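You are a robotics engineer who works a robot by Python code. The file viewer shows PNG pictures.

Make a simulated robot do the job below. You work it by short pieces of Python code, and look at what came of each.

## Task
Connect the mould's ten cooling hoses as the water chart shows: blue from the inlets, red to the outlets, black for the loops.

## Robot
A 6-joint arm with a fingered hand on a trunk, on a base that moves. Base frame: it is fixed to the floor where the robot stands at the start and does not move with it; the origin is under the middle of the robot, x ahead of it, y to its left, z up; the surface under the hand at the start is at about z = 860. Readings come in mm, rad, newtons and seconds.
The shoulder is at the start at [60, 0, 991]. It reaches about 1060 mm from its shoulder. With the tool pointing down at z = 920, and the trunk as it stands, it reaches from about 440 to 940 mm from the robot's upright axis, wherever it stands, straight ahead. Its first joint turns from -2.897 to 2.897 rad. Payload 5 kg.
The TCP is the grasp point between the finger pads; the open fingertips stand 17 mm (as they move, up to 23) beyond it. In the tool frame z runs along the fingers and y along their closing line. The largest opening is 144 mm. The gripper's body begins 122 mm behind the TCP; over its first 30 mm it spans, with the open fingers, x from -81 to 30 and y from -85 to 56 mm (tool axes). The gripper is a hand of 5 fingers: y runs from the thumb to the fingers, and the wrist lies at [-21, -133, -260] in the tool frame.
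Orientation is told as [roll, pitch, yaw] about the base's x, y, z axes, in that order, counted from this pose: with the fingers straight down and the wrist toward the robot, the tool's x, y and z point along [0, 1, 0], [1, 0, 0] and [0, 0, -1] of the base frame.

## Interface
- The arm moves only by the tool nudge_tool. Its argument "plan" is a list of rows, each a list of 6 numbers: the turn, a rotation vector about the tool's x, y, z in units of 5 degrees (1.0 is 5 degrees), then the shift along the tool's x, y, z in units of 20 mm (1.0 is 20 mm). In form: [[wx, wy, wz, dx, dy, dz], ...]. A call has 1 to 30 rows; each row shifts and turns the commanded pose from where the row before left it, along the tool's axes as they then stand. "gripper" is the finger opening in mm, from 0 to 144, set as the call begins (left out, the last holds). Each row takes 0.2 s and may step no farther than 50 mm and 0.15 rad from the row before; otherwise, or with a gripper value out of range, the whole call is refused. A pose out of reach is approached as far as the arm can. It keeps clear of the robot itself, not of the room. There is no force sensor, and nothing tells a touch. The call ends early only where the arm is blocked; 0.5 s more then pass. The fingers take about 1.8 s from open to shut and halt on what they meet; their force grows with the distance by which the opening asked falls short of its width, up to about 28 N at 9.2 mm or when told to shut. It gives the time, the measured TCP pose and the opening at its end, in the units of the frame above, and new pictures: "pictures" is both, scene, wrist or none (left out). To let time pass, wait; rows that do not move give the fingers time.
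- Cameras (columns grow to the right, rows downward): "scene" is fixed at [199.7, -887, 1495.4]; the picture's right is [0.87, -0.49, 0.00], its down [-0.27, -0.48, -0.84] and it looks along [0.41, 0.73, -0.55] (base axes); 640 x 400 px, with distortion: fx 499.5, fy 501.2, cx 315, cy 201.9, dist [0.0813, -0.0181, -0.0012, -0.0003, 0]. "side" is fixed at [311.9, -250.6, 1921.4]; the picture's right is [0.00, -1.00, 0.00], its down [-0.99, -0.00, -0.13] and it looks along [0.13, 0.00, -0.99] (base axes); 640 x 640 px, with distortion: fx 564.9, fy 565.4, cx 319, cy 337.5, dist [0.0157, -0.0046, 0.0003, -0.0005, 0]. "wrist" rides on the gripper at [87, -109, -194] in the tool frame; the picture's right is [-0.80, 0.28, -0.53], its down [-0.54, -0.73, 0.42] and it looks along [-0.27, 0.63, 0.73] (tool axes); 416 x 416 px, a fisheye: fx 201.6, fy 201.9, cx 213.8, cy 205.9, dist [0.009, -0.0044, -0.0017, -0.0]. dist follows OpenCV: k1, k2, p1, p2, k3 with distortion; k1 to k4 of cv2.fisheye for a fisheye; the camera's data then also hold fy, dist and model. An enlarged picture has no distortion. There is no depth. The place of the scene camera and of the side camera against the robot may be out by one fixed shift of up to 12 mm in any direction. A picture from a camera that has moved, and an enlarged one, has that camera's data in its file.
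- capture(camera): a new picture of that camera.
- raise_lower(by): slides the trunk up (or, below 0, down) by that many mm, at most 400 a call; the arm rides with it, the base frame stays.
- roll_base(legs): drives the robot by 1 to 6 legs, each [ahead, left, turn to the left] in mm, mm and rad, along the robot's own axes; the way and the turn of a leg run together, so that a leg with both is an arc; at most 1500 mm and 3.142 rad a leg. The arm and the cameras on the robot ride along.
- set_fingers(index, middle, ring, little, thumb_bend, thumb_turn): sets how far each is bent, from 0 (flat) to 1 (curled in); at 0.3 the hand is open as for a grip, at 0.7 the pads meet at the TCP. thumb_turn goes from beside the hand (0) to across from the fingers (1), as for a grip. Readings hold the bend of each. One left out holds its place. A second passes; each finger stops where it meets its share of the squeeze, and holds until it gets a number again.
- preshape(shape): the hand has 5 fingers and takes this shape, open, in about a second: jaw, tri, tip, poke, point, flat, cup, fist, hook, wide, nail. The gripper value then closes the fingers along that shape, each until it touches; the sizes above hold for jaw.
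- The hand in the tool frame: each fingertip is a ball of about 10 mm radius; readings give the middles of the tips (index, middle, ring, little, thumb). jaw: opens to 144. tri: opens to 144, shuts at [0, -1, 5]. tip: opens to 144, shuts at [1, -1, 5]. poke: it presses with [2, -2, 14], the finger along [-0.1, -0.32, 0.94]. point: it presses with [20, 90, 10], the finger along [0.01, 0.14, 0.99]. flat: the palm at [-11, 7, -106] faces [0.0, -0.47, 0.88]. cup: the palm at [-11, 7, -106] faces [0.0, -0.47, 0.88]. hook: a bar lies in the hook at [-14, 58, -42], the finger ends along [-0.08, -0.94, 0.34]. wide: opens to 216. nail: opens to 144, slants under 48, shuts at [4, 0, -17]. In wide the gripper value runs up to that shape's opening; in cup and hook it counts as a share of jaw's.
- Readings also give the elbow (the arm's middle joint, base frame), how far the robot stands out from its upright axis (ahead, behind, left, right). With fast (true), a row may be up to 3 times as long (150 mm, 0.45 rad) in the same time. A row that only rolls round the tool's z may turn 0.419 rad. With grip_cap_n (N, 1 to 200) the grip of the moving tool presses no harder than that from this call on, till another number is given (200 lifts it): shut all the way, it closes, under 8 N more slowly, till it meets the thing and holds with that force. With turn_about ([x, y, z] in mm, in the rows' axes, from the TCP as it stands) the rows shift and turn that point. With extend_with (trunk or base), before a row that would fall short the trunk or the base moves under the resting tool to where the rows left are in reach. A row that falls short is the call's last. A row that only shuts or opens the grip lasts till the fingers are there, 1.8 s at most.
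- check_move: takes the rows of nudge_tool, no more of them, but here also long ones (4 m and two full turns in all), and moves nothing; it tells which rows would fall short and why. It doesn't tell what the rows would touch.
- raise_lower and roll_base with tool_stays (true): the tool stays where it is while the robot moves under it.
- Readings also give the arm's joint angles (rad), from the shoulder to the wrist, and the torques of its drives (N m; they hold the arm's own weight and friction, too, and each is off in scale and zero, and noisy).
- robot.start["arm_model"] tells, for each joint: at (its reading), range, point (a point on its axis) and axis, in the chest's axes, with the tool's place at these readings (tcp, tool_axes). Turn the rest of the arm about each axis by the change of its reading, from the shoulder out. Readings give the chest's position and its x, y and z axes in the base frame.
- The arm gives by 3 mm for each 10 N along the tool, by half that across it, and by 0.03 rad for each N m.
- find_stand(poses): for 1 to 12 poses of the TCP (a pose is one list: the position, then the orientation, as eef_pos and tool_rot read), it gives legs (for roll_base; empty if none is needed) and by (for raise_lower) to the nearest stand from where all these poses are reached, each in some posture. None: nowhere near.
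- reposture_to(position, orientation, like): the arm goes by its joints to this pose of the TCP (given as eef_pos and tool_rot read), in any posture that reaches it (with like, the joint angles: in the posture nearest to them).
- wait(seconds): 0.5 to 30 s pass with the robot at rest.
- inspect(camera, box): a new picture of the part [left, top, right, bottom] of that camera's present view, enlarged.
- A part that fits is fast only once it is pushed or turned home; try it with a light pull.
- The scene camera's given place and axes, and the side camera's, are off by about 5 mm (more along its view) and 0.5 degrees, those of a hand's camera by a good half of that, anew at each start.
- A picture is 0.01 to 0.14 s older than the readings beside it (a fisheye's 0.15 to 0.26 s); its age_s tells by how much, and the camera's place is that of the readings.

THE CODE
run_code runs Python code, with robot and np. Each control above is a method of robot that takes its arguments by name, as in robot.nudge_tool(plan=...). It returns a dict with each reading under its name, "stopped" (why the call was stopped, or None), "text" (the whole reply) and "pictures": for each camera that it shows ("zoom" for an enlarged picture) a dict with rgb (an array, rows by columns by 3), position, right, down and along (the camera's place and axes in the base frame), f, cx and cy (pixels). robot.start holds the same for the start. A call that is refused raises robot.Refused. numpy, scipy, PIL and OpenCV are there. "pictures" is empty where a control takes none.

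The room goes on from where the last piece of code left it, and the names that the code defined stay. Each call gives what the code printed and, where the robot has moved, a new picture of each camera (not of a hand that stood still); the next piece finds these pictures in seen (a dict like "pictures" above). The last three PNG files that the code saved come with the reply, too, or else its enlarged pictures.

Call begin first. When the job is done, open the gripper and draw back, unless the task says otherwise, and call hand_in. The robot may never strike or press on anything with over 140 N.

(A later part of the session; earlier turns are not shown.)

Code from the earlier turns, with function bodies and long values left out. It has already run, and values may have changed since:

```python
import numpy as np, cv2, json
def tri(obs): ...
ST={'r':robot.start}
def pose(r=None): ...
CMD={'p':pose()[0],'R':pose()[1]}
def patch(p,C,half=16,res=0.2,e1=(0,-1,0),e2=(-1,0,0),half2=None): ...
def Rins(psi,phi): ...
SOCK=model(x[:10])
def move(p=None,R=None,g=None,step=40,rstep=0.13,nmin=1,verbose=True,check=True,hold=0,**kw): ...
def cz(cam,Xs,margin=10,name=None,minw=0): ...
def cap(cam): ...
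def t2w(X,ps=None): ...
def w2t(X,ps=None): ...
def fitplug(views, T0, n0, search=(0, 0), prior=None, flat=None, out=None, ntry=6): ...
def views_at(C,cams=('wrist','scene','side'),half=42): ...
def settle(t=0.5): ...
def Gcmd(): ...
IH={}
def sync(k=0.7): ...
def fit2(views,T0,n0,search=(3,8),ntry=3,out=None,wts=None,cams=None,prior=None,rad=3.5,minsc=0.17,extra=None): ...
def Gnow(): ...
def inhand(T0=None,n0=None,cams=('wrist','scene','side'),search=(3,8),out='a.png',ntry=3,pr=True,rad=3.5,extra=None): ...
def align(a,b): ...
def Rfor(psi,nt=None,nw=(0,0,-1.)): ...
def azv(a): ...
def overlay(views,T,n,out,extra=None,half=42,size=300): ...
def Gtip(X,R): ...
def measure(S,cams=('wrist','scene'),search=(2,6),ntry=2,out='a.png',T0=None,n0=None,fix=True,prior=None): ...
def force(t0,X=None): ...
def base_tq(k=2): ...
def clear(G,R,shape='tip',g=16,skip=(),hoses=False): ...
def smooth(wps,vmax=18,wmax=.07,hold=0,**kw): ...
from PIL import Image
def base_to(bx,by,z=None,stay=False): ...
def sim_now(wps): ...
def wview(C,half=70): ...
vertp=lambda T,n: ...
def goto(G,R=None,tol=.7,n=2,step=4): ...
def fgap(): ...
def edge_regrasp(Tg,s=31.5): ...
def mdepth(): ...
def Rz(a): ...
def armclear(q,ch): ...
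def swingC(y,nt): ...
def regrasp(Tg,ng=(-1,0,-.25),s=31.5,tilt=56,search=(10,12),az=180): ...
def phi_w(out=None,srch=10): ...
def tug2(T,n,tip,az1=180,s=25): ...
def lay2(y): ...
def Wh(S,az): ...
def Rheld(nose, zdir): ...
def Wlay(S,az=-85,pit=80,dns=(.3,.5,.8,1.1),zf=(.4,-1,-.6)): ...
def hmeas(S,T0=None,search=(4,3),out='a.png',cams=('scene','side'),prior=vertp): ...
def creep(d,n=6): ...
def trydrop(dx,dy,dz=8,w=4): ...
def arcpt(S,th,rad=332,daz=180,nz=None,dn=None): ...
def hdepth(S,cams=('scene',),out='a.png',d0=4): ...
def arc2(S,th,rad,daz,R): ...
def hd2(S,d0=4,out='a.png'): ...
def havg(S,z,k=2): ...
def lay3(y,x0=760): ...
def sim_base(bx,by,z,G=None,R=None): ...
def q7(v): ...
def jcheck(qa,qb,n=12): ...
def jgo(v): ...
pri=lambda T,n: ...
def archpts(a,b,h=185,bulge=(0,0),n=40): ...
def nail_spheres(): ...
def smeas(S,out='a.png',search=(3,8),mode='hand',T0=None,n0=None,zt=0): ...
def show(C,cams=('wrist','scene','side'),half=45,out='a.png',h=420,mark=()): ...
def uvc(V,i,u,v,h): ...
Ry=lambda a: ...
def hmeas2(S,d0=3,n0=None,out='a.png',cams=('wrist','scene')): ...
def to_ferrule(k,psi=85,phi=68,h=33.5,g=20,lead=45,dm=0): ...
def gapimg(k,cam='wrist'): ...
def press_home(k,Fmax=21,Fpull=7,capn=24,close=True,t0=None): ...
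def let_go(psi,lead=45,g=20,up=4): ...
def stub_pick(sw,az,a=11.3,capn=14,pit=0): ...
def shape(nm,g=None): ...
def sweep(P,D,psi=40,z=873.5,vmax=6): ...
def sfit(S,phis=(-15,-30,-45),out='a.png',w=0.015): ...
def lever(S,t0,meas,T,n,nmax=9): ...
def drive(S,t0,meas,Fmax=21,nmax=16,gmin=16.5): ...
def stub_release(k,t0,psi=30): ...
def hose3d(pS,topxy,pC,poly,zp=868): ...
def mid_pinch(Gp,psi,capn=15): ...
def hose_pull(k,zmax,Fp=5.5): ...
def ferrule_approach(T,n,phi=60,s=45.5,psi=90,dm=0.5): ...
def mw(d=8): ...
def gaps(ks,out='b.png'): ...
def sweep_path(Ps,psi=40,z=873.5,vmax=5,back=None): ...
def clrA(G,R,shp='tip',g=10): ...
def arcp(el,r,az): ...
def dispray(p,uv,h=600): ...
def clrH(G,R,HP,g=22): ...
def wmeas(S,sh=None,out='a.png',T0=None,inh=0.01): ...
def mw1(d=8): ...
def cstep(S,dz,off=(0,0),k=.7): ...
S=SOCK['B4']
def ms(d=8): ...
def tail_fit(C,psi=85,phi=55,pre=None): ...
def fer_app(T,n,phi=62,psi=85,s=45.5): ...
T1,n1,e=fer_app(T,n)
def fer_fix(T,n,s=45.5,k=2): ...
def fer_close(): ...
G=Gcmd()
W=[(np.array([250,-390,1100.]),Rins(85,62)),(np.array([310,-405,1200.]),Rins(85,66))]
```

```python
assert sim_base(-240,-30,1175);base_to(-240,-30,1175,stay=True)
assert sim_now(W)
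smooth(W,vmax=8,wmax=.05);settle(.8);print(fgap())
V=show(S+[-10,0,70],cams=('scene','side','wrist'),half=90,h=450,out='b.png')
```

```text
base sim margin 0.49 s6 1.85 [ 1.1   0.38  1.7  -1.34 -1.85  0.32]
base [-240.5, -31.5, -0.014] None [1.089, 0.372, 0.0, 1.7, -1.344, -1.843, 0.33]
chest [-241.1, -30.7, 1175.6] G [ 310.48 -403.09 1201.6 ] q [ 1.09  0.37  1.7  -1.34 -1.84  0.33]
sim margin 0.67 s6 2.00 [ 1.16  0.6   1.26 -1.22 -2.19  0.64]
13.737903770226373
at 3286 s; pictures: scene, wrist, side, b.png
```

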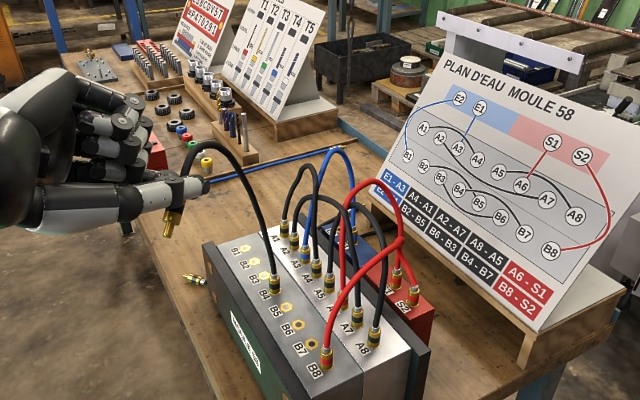

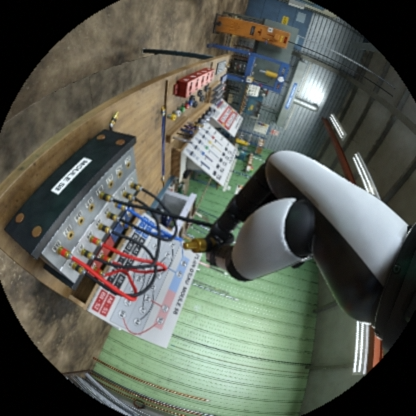

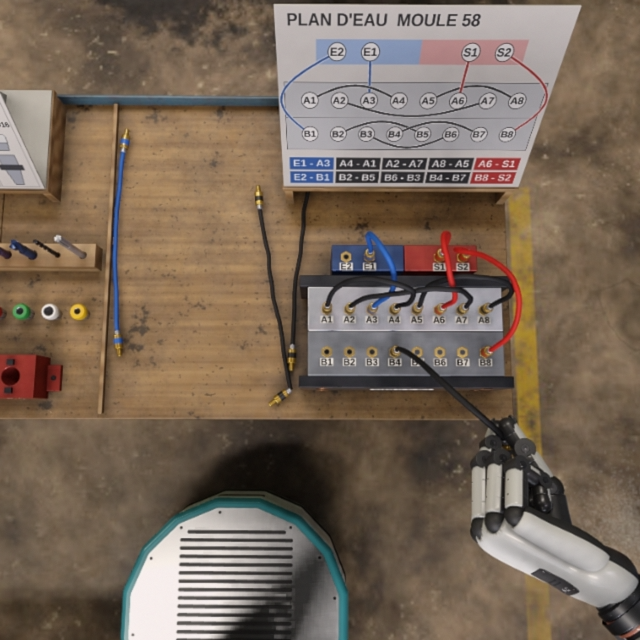

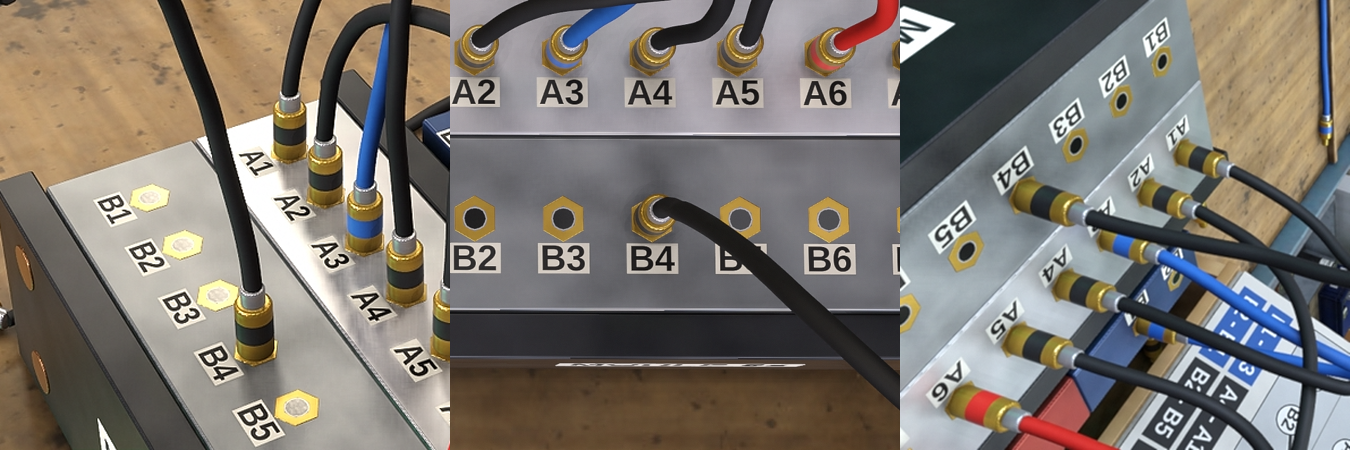

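```python
W=[(np.array([262,-460,1130.]),Rins(90,64)),(np.array([235,-440,1030.]),Rins(88,62)),(np.array([228,-430,965.]),Rins(88,62))];assert sim_now(W)
smooth(W,vmax=10,wmax=.05);settle(.8)
move(g=30,verbose=False,hold=4,grip_cap_n=200);settle(1.5);CMD['p'],CMD['R']=pose()
V=show(Gnow()+[0,0,-15],cams=('wrist','scene','side'),half=60,h=420,out='b.png')
```

```text
sim margin 0.76 s6 1.76 [ 1.23  0.75  1.73 -1.52 -1.76 -0.09]
at 3298 s; pictures: scene, wrist, side, b.png
```

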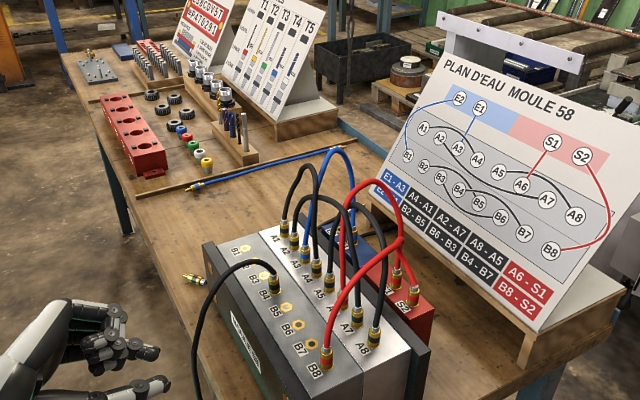

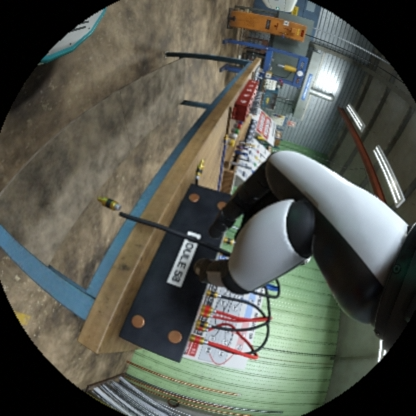

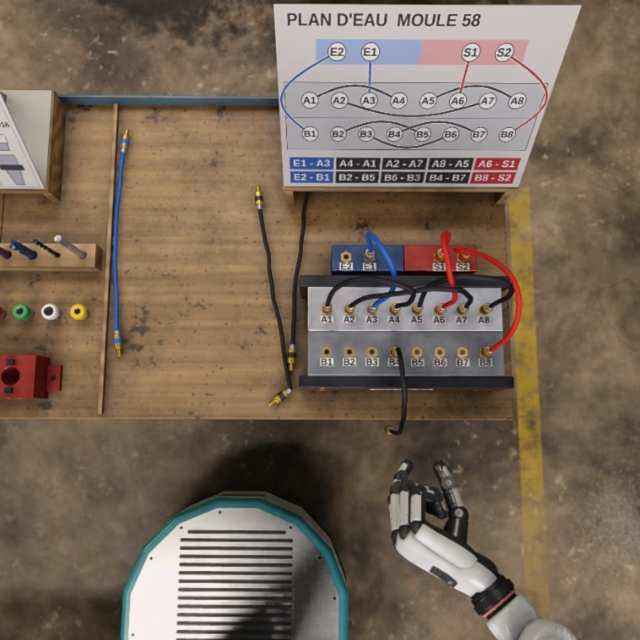

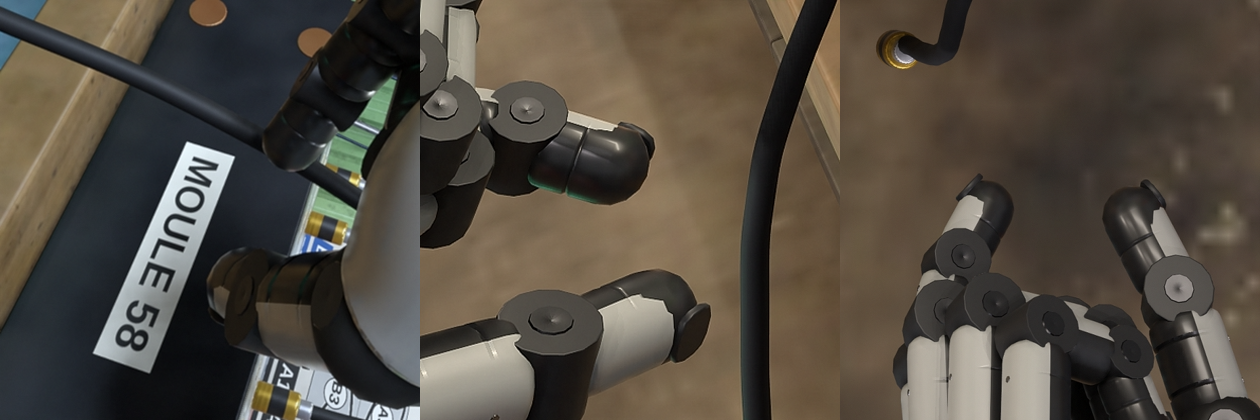

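```python
settle(1);ps=cap('side');pw=cap('wrist');C,e=tri([(ps,(389,430)),(pw,(110,203))]);print(C,e)
T,n=tail_fit(C,pre=(np.array([190,-420,930.]),Rins(85,58)))
def fer_fix(T,n,s=45.5,k=5,tol=.7,aim=(0,-.8,0)):
    for i in range(k+1):
        V=views_at(T-26*n,('wrist',),half=36);T1,n1,sc=fitplug(V,T,n,search=(2,3),ntry=2,prior=lambda T_,n_:vertp(T_,n_)+0.004*np.sum((T_-T)**2),out='b.png')
        e=(T1-s*n1-Gnow())@pose()[1]-aim;print('off',e,sc)
        if np.hypot(e[0],e[2])<tol and abs(e[1])<1.8 or i==k: break
        creep(pose()[1]@e*.55,n=3);settle(.8)
    IH['T']=w2t(T1);IH['n']=n1@pose()[1]
T1,n1,e=fer_app(T,n);fer_fix(T,n)
f=ST['r']['fingertips'];V=show(Gnow()+[0,0,-8],cams=('wrist','side'),half=32,h=420,mark=[t2w(f[0]),t2w(f[4]),T1-45.5*n],out='c.png')
```

```text
[ 278.33 -396.    772.59] [6.8, 6.8]
sim margin 0.32 s6 1.27 [ 1.2   1.    1.61 -1.72 -1.67 -0.2 ]
wrist only [ 273.89 -397.86  753.11] [-0.03  0.01 -1.  ] ([0.28, 0.11], [0.0, 0.0])
sim margin 0.84 s6 1.53 [ 1.13  1.09  1.65 -1.44 -1.53 -0.4 ]
err [-0.11  0.73  0.8 ] [-0.4  0.4 -0.5]
[ 0.05 -1.14 -2.04] [-0.02  0.06 -1.  ] [0.17]
ferrule-G in tool [ 1.57 -3.41  0.26]
off [ 1.6  -2.75 -0.2 ] [0.17]
off [-4.36  6.11 -3.07] [0.2]
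off [ 4.75 -5.17  2.94] [0.16]
off [ 0.16  2.89 -1.59] [0.13]
off [-0.52  2.01 -1.65] [0.12]
off [ 1.45 -7.14  3.04] [0.15]
at 3327 s; pictures: scene, wrist, side, a.png, b.png, c.png
```

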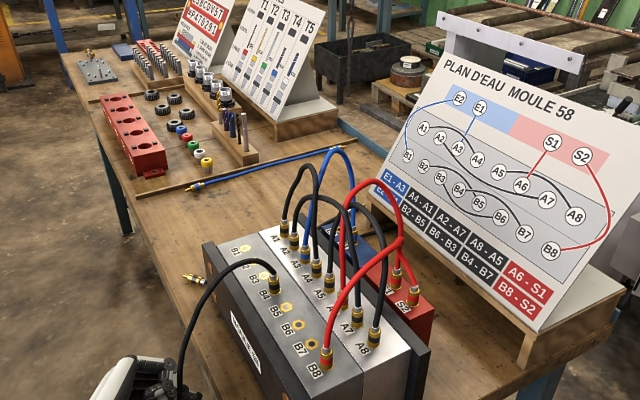

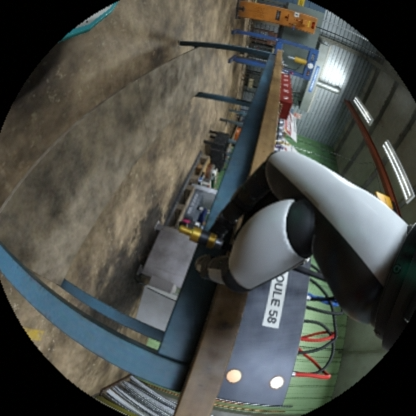

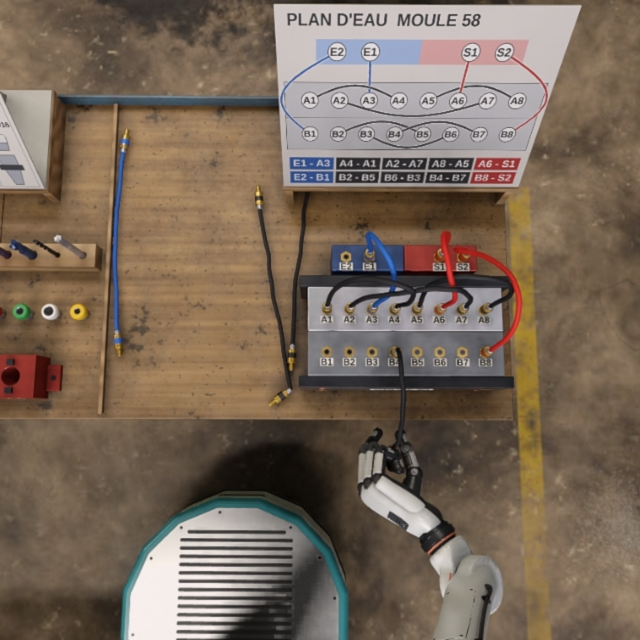

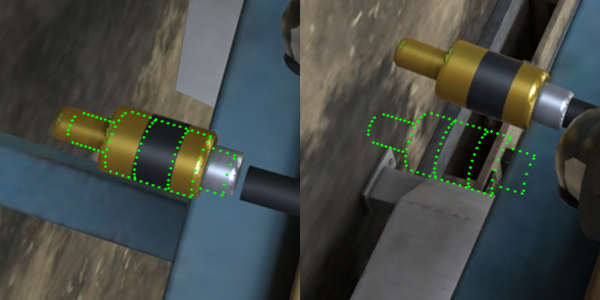

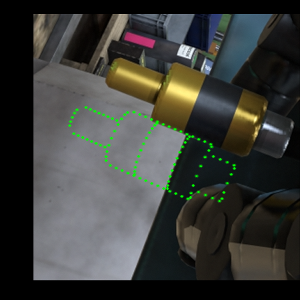

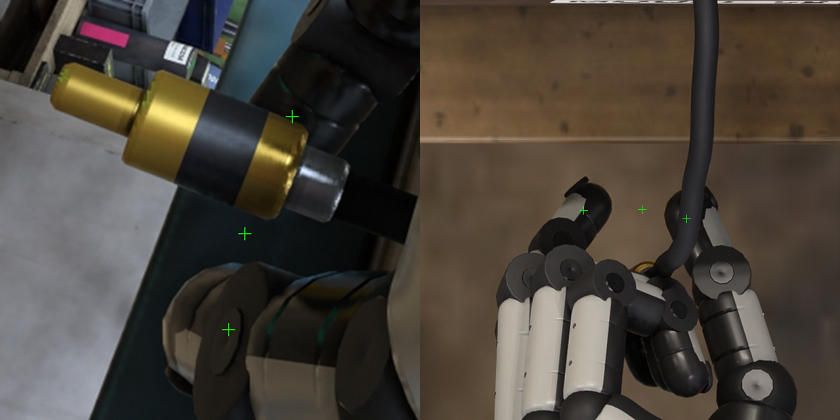

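```python
W=[(Gcmd()+[-75,0,5],None)];assert sim_now(W);smooth(W,vmax=8);settle(6)
V=views_at(np.array([250,-395,780.]),('wrist','side'),half=60)
V=show(np.array([250,-395,780.]),cams=('wrist','side'),half=60,h=600,out='b.png')
```

```text
sim margin 0.81 s6 1.57 [ 1.27  1.04  1.75 -1.54 -1.57 -0.46]
at 3337 s; pictures: scene, wrist, side, b.png
```

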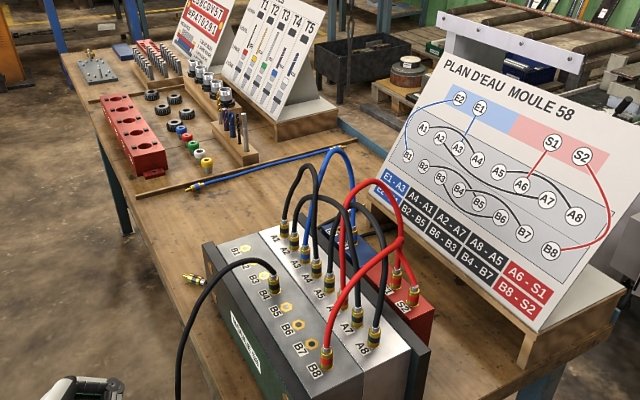

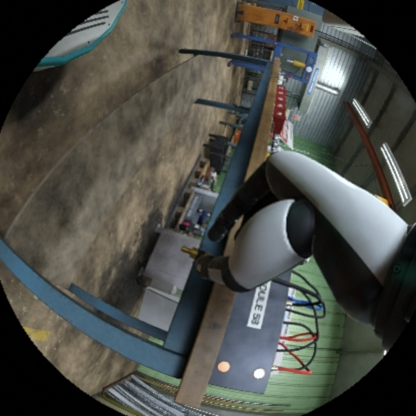

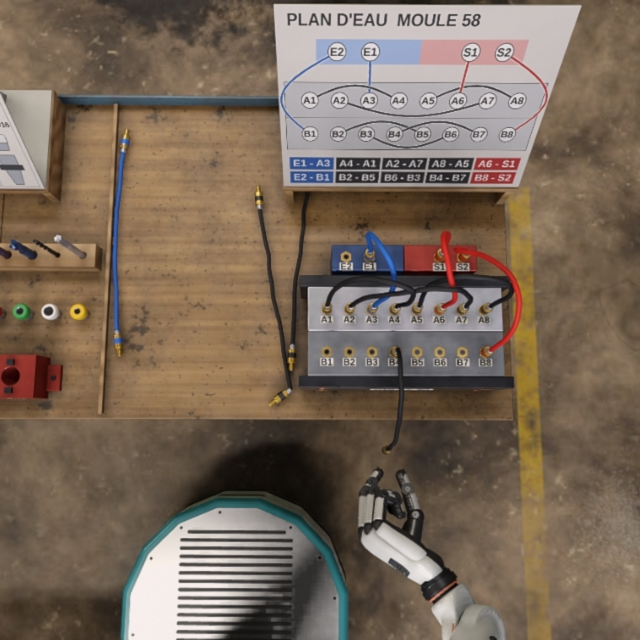

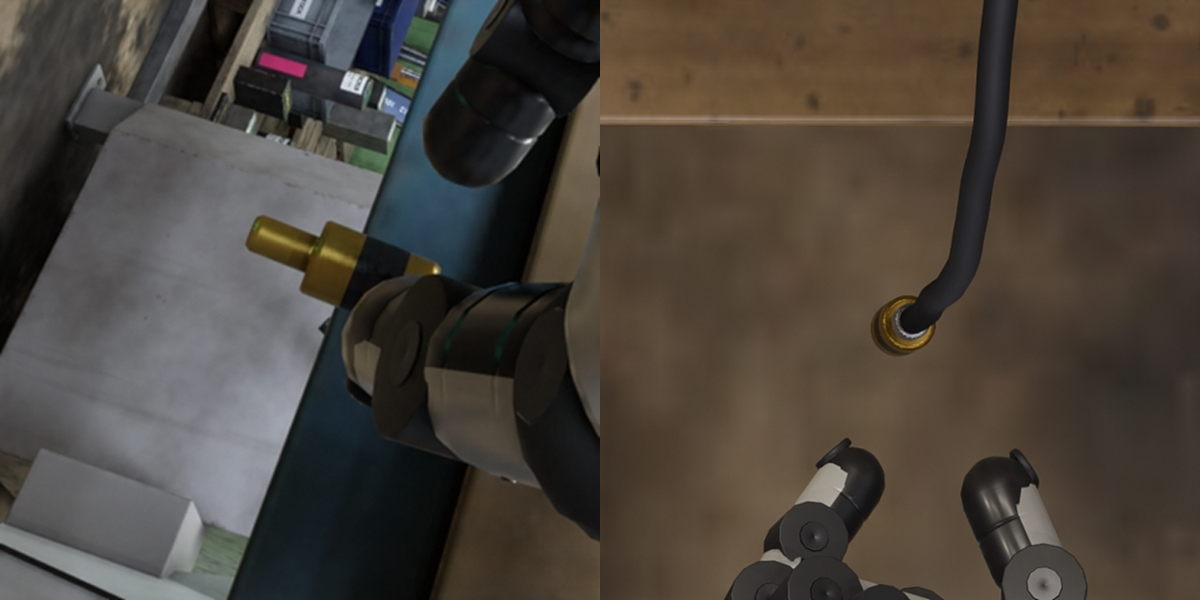

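```python
pw_,ps_=V
C,e=tri([(pw_,dispray(pw_,(372,272))),(ps_,dispray(ps_,(302,327)))]);print(C,e)
def tail_fit(C,psi=85,phi=55,pre=None):
    Gt=C+[0,0,21];m=azv(psi+90);y=azv(psi)
    Wv=([pre] if pre is not None else [])+[(Gt+m*70+y*62+[0,0,38],Rins(psi-20,phi)),(Gt+m*70-y*8+[0,0,38],Rins(psi+12,phi))]
    assert sim_now(Wv);smooth(Wv[:-1],vmax=22,wmax=.08);settle(1);v1=wview(C,50);smooth(Wv[-1:],vmax=22,wmax=.08);settle(.5);v2=wview(C,50)
    T,n,sc=fit2([v1,v2],C-[0,0,24],[0,0,-1],search=(8,4),ntry=4,out='a.png',prior=vertp,wts=[1,1]);print('wrist only',T,n,sc);assert min(sc[0])>.33;return T,n
T,n=tail_fit(C,pre=(Gcmd()+[-25,20,20],None))
```

```text
[ 243.67 -393.07  791.  ] [0.6, 0.6]
sim margin 0.25 s6 1.29 [ 1.25  0.93  1.68 -1.76 -1.69 -0.21]
wrist only [ 241.27 -390.78  762.89] [-0.12  0.02 -0.99] ([0.52, 0.51], [0.2, 0.2])
at 3345 s; pictures: scene, wrist, side, a.png
```

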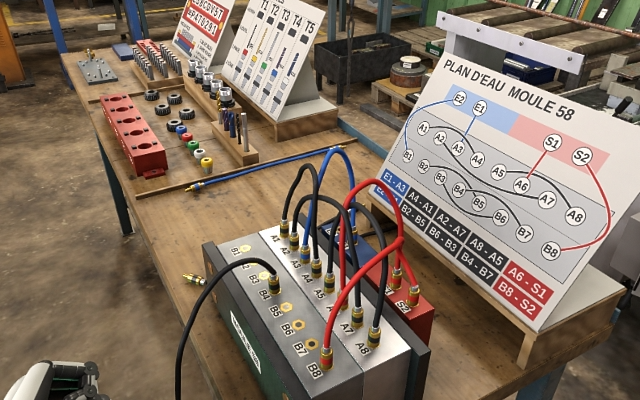

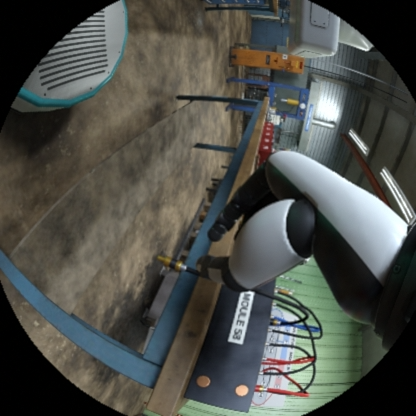

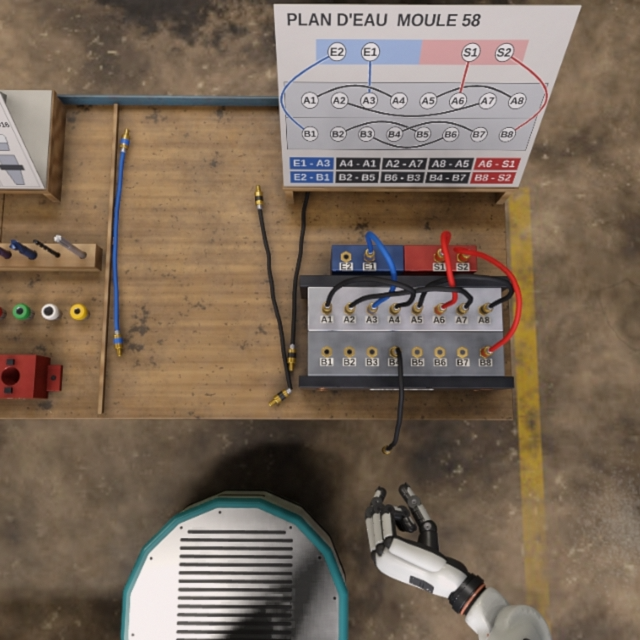

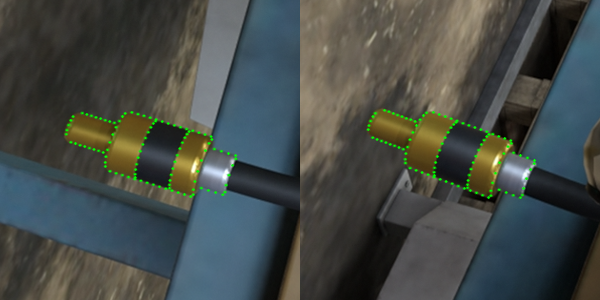

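```python
def fer_meas(T,n,s=45.5,aim=(0,-.8,0)):
    V=views_at(T-26*n,('wrist',),half=36);T1,n1,sc=fitplug(V,T,n,search=(2.5,3),ntry=2,prior=lambda T_,n_:3*np.sum((n_-n)**2)+0.004*np.sum((T_-T)**2),out='b.png')
    e=(T1-s*n1-Gnow())@pose()[1]-aim;print('off',e,sc);assert sc[0]>.35
    IH['T']=w2t(T1);IH['n']=n1@pose()[1];return e
def fer_go(T,n,phi=62,psi=85,s=45.5,k=6,tol=.75):
    R=align([0,0,-1.],n)@Rins(psi,phi);m=azv(psi+90);G=T-s*n+R[:,1]*.8
    W=[(G+m*35+[0,0,8],R)];assert sim_now(W+[(G,R)]);smooth(W,vmax=20,wmax=.08,gripper=22,grip_cap_n=200);settle();sync(.6)
    goto(G+m*7+[0,0,2],R,tol=.9,n=1,step=6);goto(G,R,tol=.8,n=0,step=2.5);settle(.8)
    for i in range(k+1):
        e=fer_meas(T,n,s)
        if np.hypot(e[0],e[2])<tol and abs(e[1])<1.8 or i==k: break
        creep(pose()[1]@e*.55,n=3);settle(.8)
    f=ST['r']['fingertips'];return show(Gnow()+[0,0,-8],cams=('wrist','side'),half=32,h=420,mark=[t2w(f[0]),t2w(f[4]),t2w(IH['T']-s*IH['n'])],out='c.png')
V=fer_go(T,n,phi=62)
```

```text
sim margin 0.77 s6 1.47 [ 1.15  1.    1.72 -1.55 -1.47 -0.31]
off [-1.58 -0.48  1.28] [0.62]
off [0.16 0.34 1.8 ] [0.61]
off [ 0.91 -0.44 -0.57] [0.63]
off [-1.26  2.    0.55] [0.62]
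off [ 0.28 -1.18  0.45] [0.64]
at 3357 s; pictures: scene, wrist, side, b.png, c.png
```

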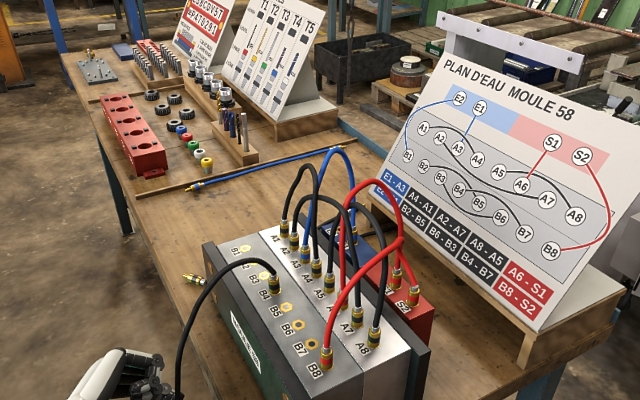

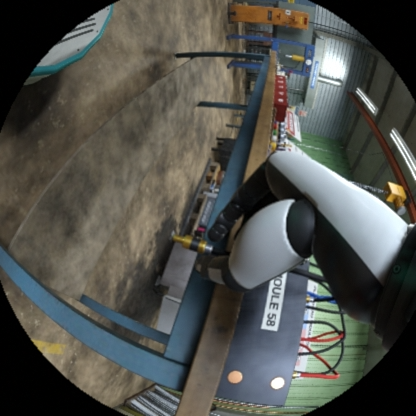

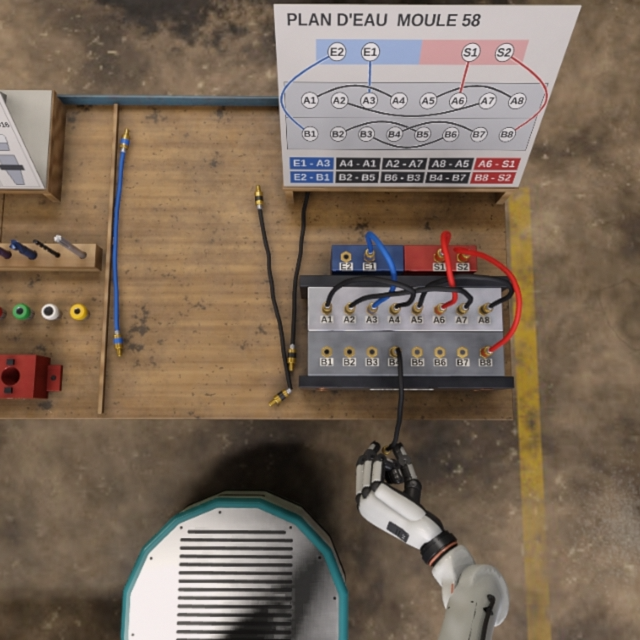

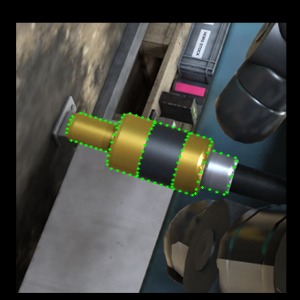

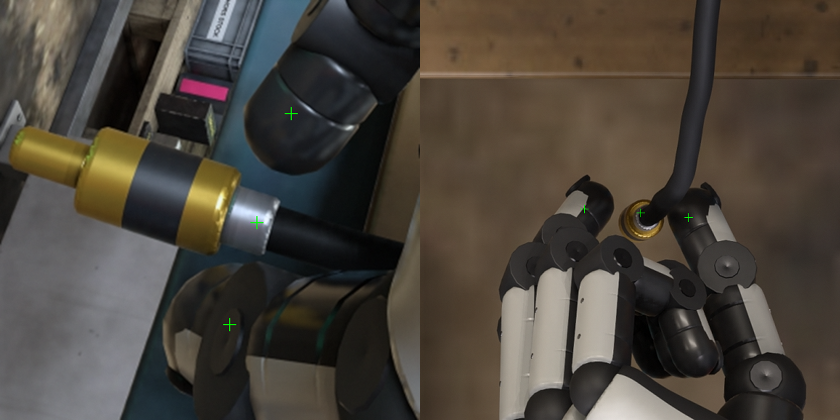

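```python
def topgrip(name='c.png'):
    f=ST['r']['fingertips'];G=Gnow();p=cz('side',[G+[a,b,0] for a in(-28,28) for b in(-40,40)],2)
    im,X=patch(p,G,half=36,res=.08,half2=24);im=im.copy()
    for P,r,c in ((t2w(f[0]),10,(0,255,0)),(t2w(f[4]),10,(0,255,0)),(t2w(IH['T']-48*IH['n']),5,(255,0,255))):
        o=np.array(p['position']);P=o+(P-o)*(G[2]-o[2])/(P[2]-o[2]);u=(int((G[1]+36-P[1])/.08),int((G[0]+24-P[0])/.08));cv2.circle(im,u,int(r/.08),c,1,cv2.LINE_AA);cv2.drawMarker(im,u,c,cv2.MARKER_CROSS,12,1)
    Image.fromarray(im).save(name)
topgrip()
```

```text
at 3357 s; pictures: c.png
```

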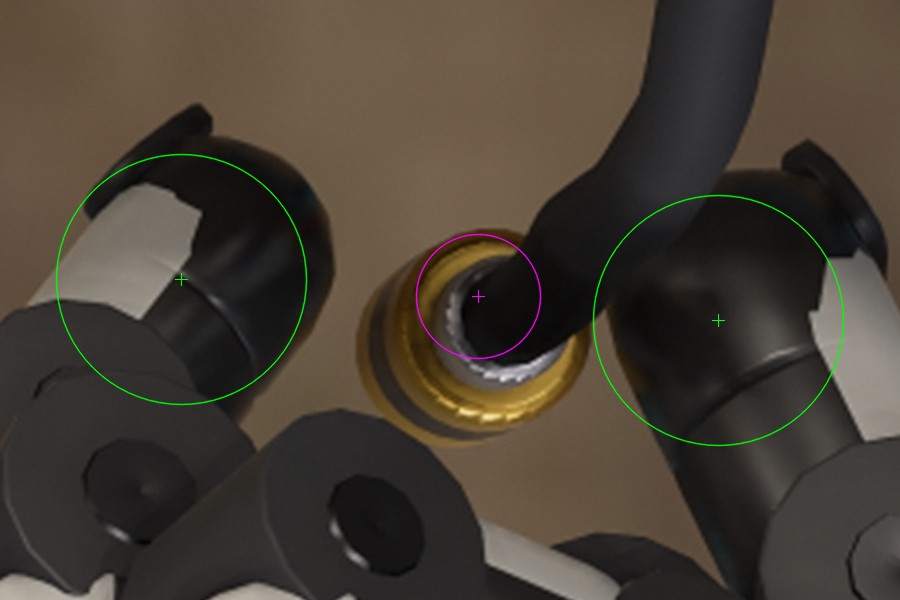

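```python
Tw=t2w(IH['T'])+[-3,-.4,0];nw=pose()[1]@IH['n']
creep([-2.8,-.6,0],n=3);settle(.8);IH['T']=w2t(Tw);topgrip()
V=views_at(Tw-26*nw,('wrist',),half=36);overlay(V,Tw,nw,'b.png',size=400);print((Tw-45.5*nw-Gnow())@pose()[1])
```

```text
[-0.72 -1.38 -0.56]
at 3359 s; pictures: scene, wrist, side, c.png, b.png
```

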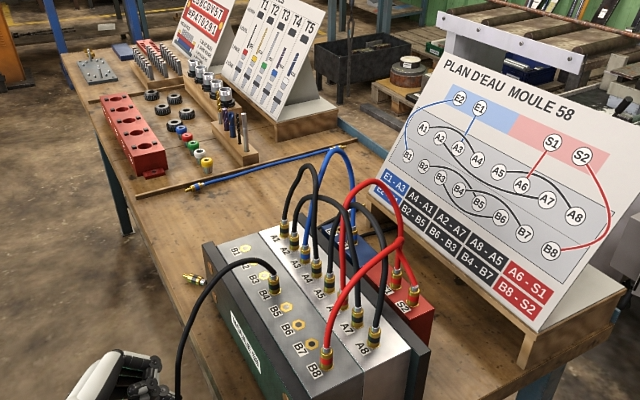

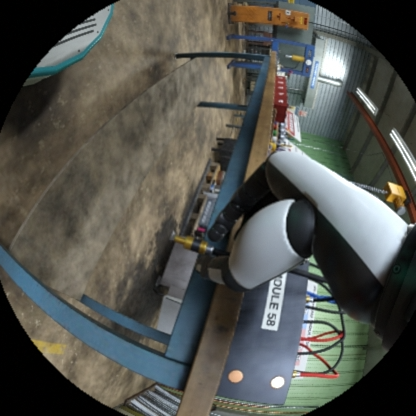

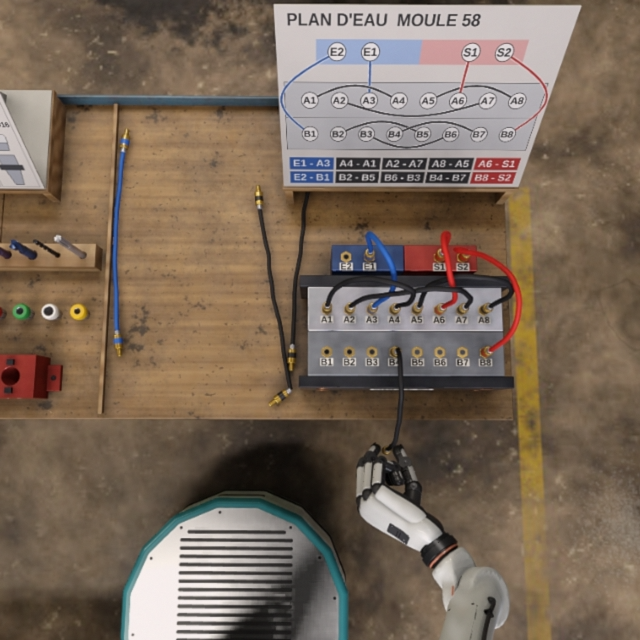

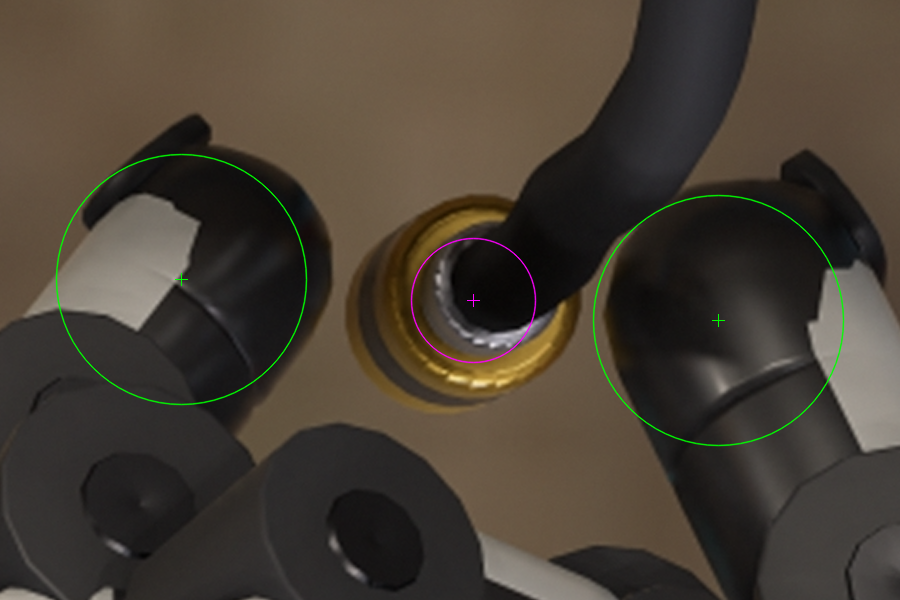

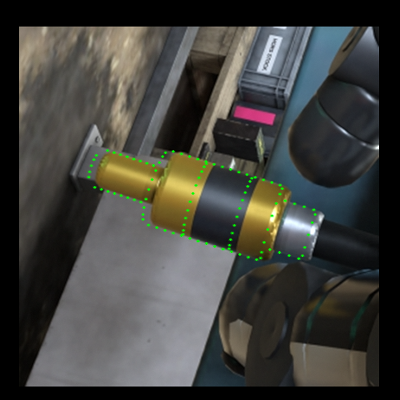

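```python
creep([0,-.6,1.5],n=2);settle(.6);fer_close();settle(.5);topgrip()
T,n=inhand(cams=('wrist','side'),search=(2,6))
```

```text
gap 25.477244748991204
tip [ 240.83 -392.08  761.02] n [-0.13 -0.01 -0.99] ([0.59, 0.18], [0.1, 0.2]) | tool T [42.75 -2.99 27.94] n [ 0.89 -0.03  0.46] phi 62.4 s 47.6 off [ 0.04 -0.61 -0.11] w 0.0
at 3363 s; pictures: scene, wrist, side, c.png, a.png
```

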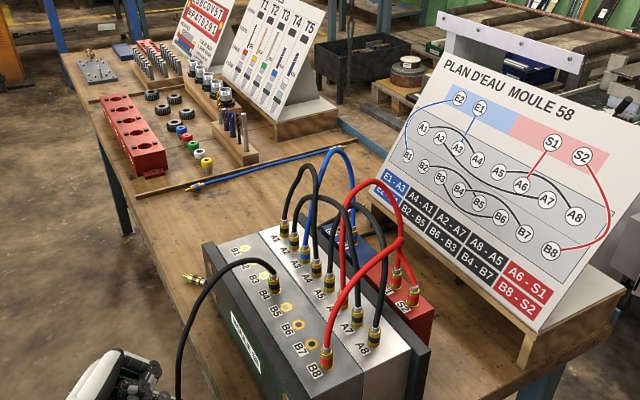

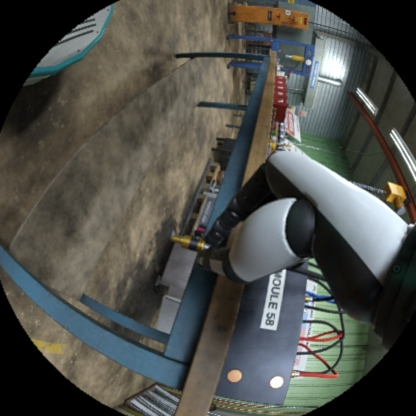

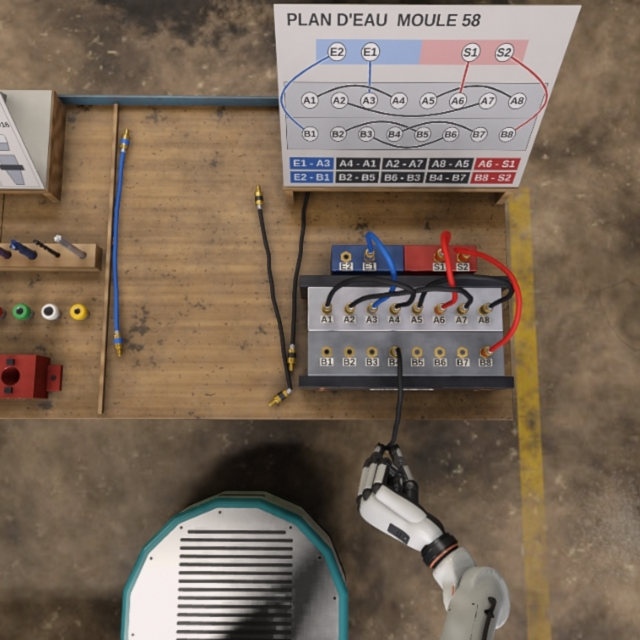

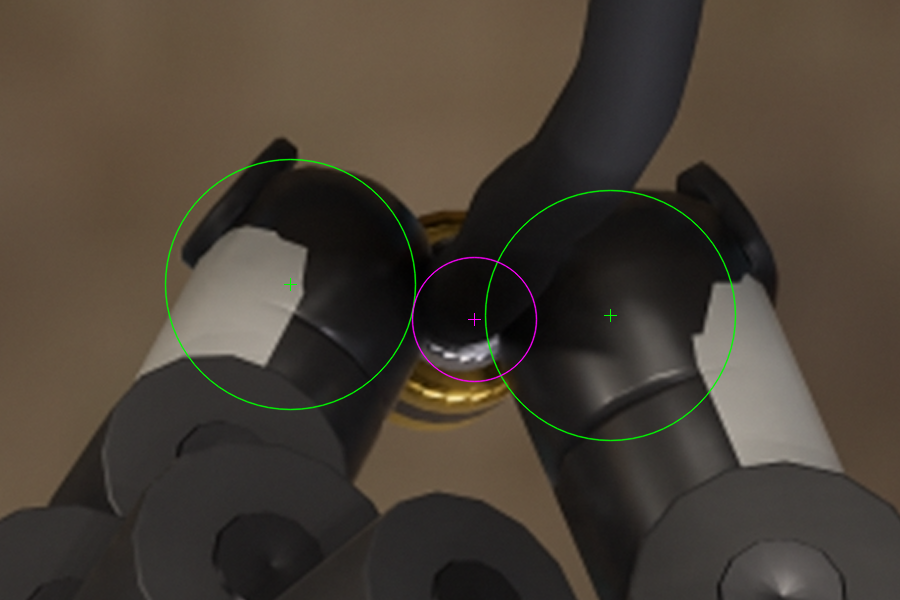

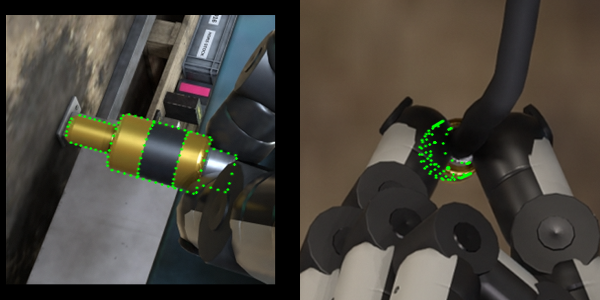

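```python
S=SOCK['B7'];Rf=Rfor(80)
W=[(np.array([228,-405,900.]),Rins(85,60)),(np.array([240,-440,1010.]),Rf),(np.array([300,-480,1055.]),Rf),(Gtip(S+[-40,0,28],Rf),Rf)]
assert sim_now(W+[(Gtip(S+[0,0,-18],Rf),Rf)]);print(clear(Gtip(S+[0,0,-14],Rf),Rf,'tip',10),clrA(Gtip(S+[0,0,-14],Rf),Rf))
smooth(W[:2],vmax=10,wmax=.05);settle(.5);print(fgap());assert fgap()>22
smooth(W[2:],vmax=10,wmax=.05);settle(.8);print(fgap())
T,n=inhand(search=(3,8))
```

```text
sim margin 0.74 s6 1.53 [ 1.    0.95  1.25 -1.38 -1.61  0.21]
{'B8': 10, 'mould': 23, 'A7': 51} {'B8': (11, 35), 'A7': (54, 35), 'A6': (56, 35)}
25.477244748991204
25.477244748991204
tip [ 376.4  -500.43 1000.76] n [-0.04 -0.01 -1.  ] ([0.52, 0.31, 0.19], [0.5, 1.0, 0.9]) | tool T [42.05 -1.41 26.74] n [ 0.9  -0.05  0.43] phi 64.7 s 46.3 off [-0.36  1.82  0.98] w 0.0
at 3375 s; pictures: scene, wrist, side, a.png
```

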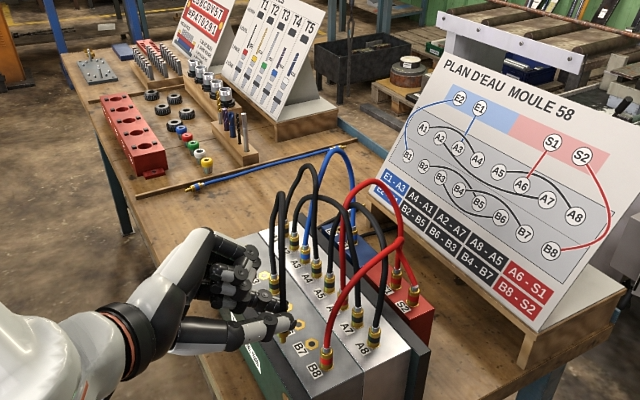

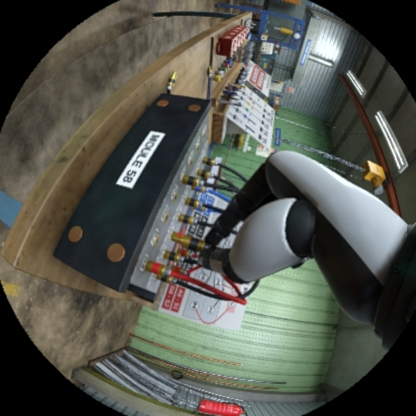

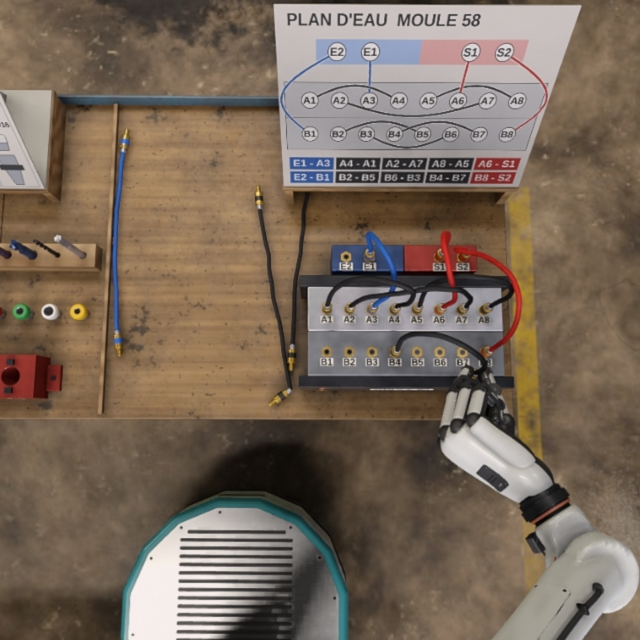

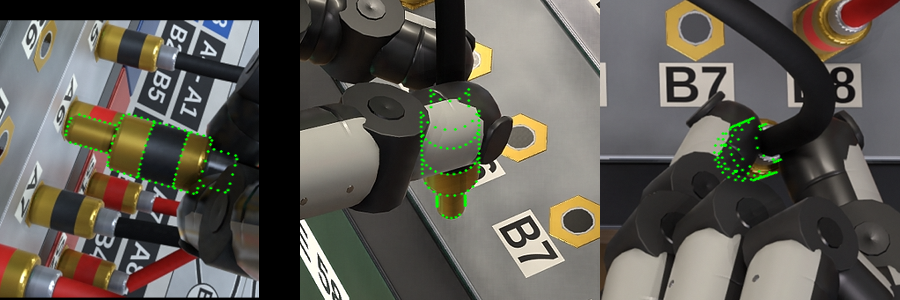

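```python
Rf=Rfor(78);W=[(Gtip(S+[-10,0,14],Rf),Rf),(Gtip(S+[0,0,9],Rf),Rf)];smooth(W,vmax=8,wmax=.04);settle(.8)
T,n=measure(S,fix=False)
creep(S+[0,0,3]-T,n=5);settle(.8);T,n=measure(S,fix=False)
V=show(S+[0,0,12],cams=('wrist','scene'),half=28,h=450,out='b.png',mark=[S])
```

```text
tip-socket [-2.22 -0.48  8.59] n [-0.11 -0.01 -0.99] tilt 6.2 ([0.49, 0.28], [0.1, 0.1]) | tool T [43.92 -1.45 26.03] n [ 0.94 -0.08  0.33] w 0.0
tip-socket [ 0.3  -0.42  2.13] n [-0.12 -0.01 -0.99] tilt 7.1 ([0.48, 0.29], [0.0, 0.0]) | tool T [43.75 -2.8  27.54] n [ 0.95 -0.08  0.31] w 0.0
at 3380 s; pictures: scene, wrist, side, a.png, b.png
```

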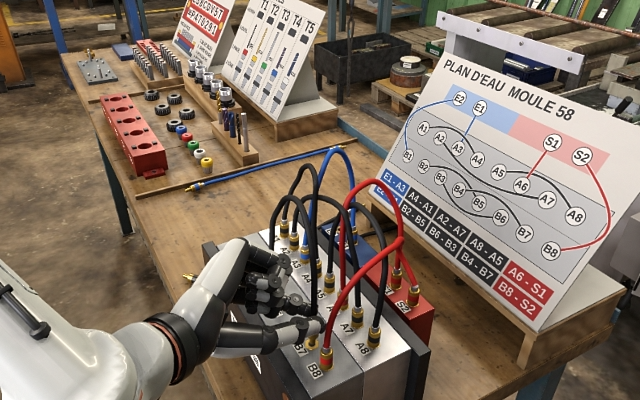

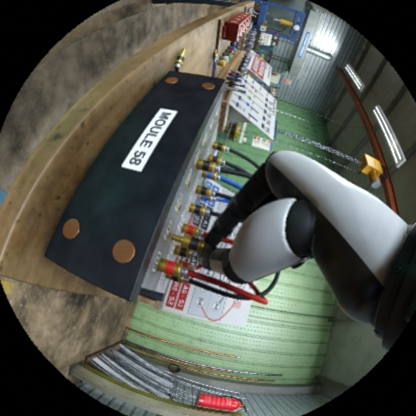

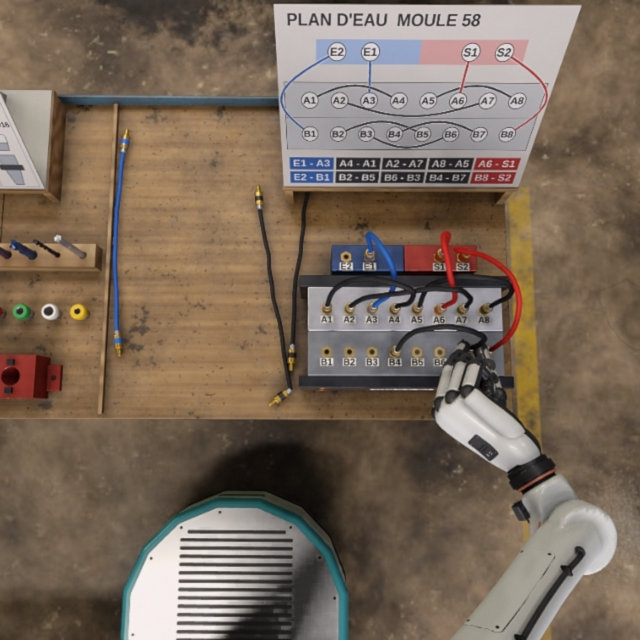

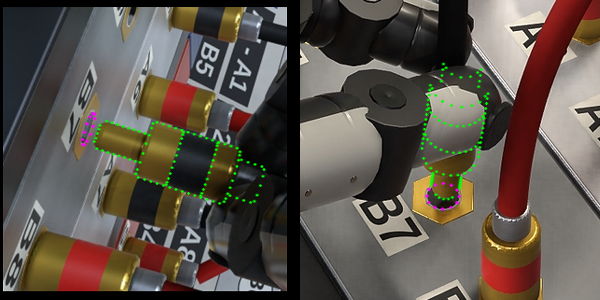

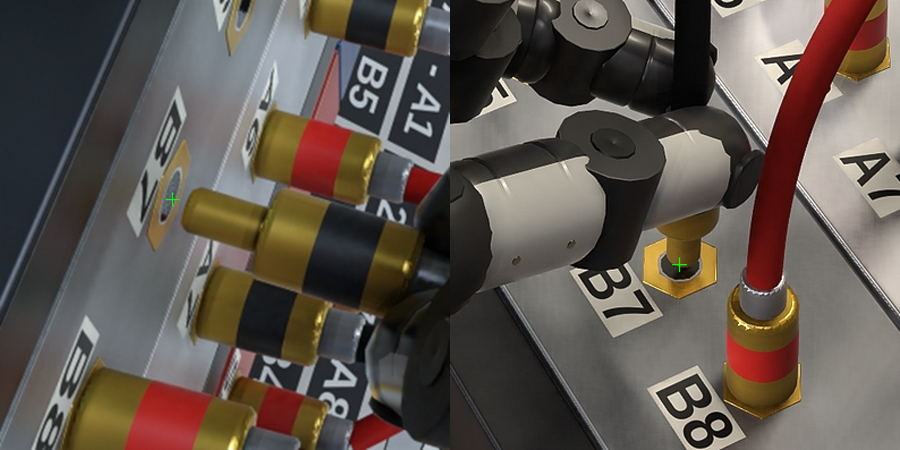

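```python
print(Gnow()-S);t0=base_tq()
creep([-.6,.3,-5.5],n=4);settle(.5);print(np.round(force(t0),1),np.round(Gnow()-S,1));T,n=mw(4)
V=show(S+[0,0,12],cams=('wrist','scene'),half=28,h=450,out='b.png',mark=[S])
```

```text
[-0.86 -0.74 50.38]
[ 0.1 -0.2 -0.3] [-1.4 -0.6 45.7]
tip-S [-0.2  0.9 -3.7] top leans [ 0.08 -0.  ] ([0.52, 0.23], [0.2, 0.2]) gap 25.5
at 3382 s; pictures: scene, wrist, side, a.png, b.png
```

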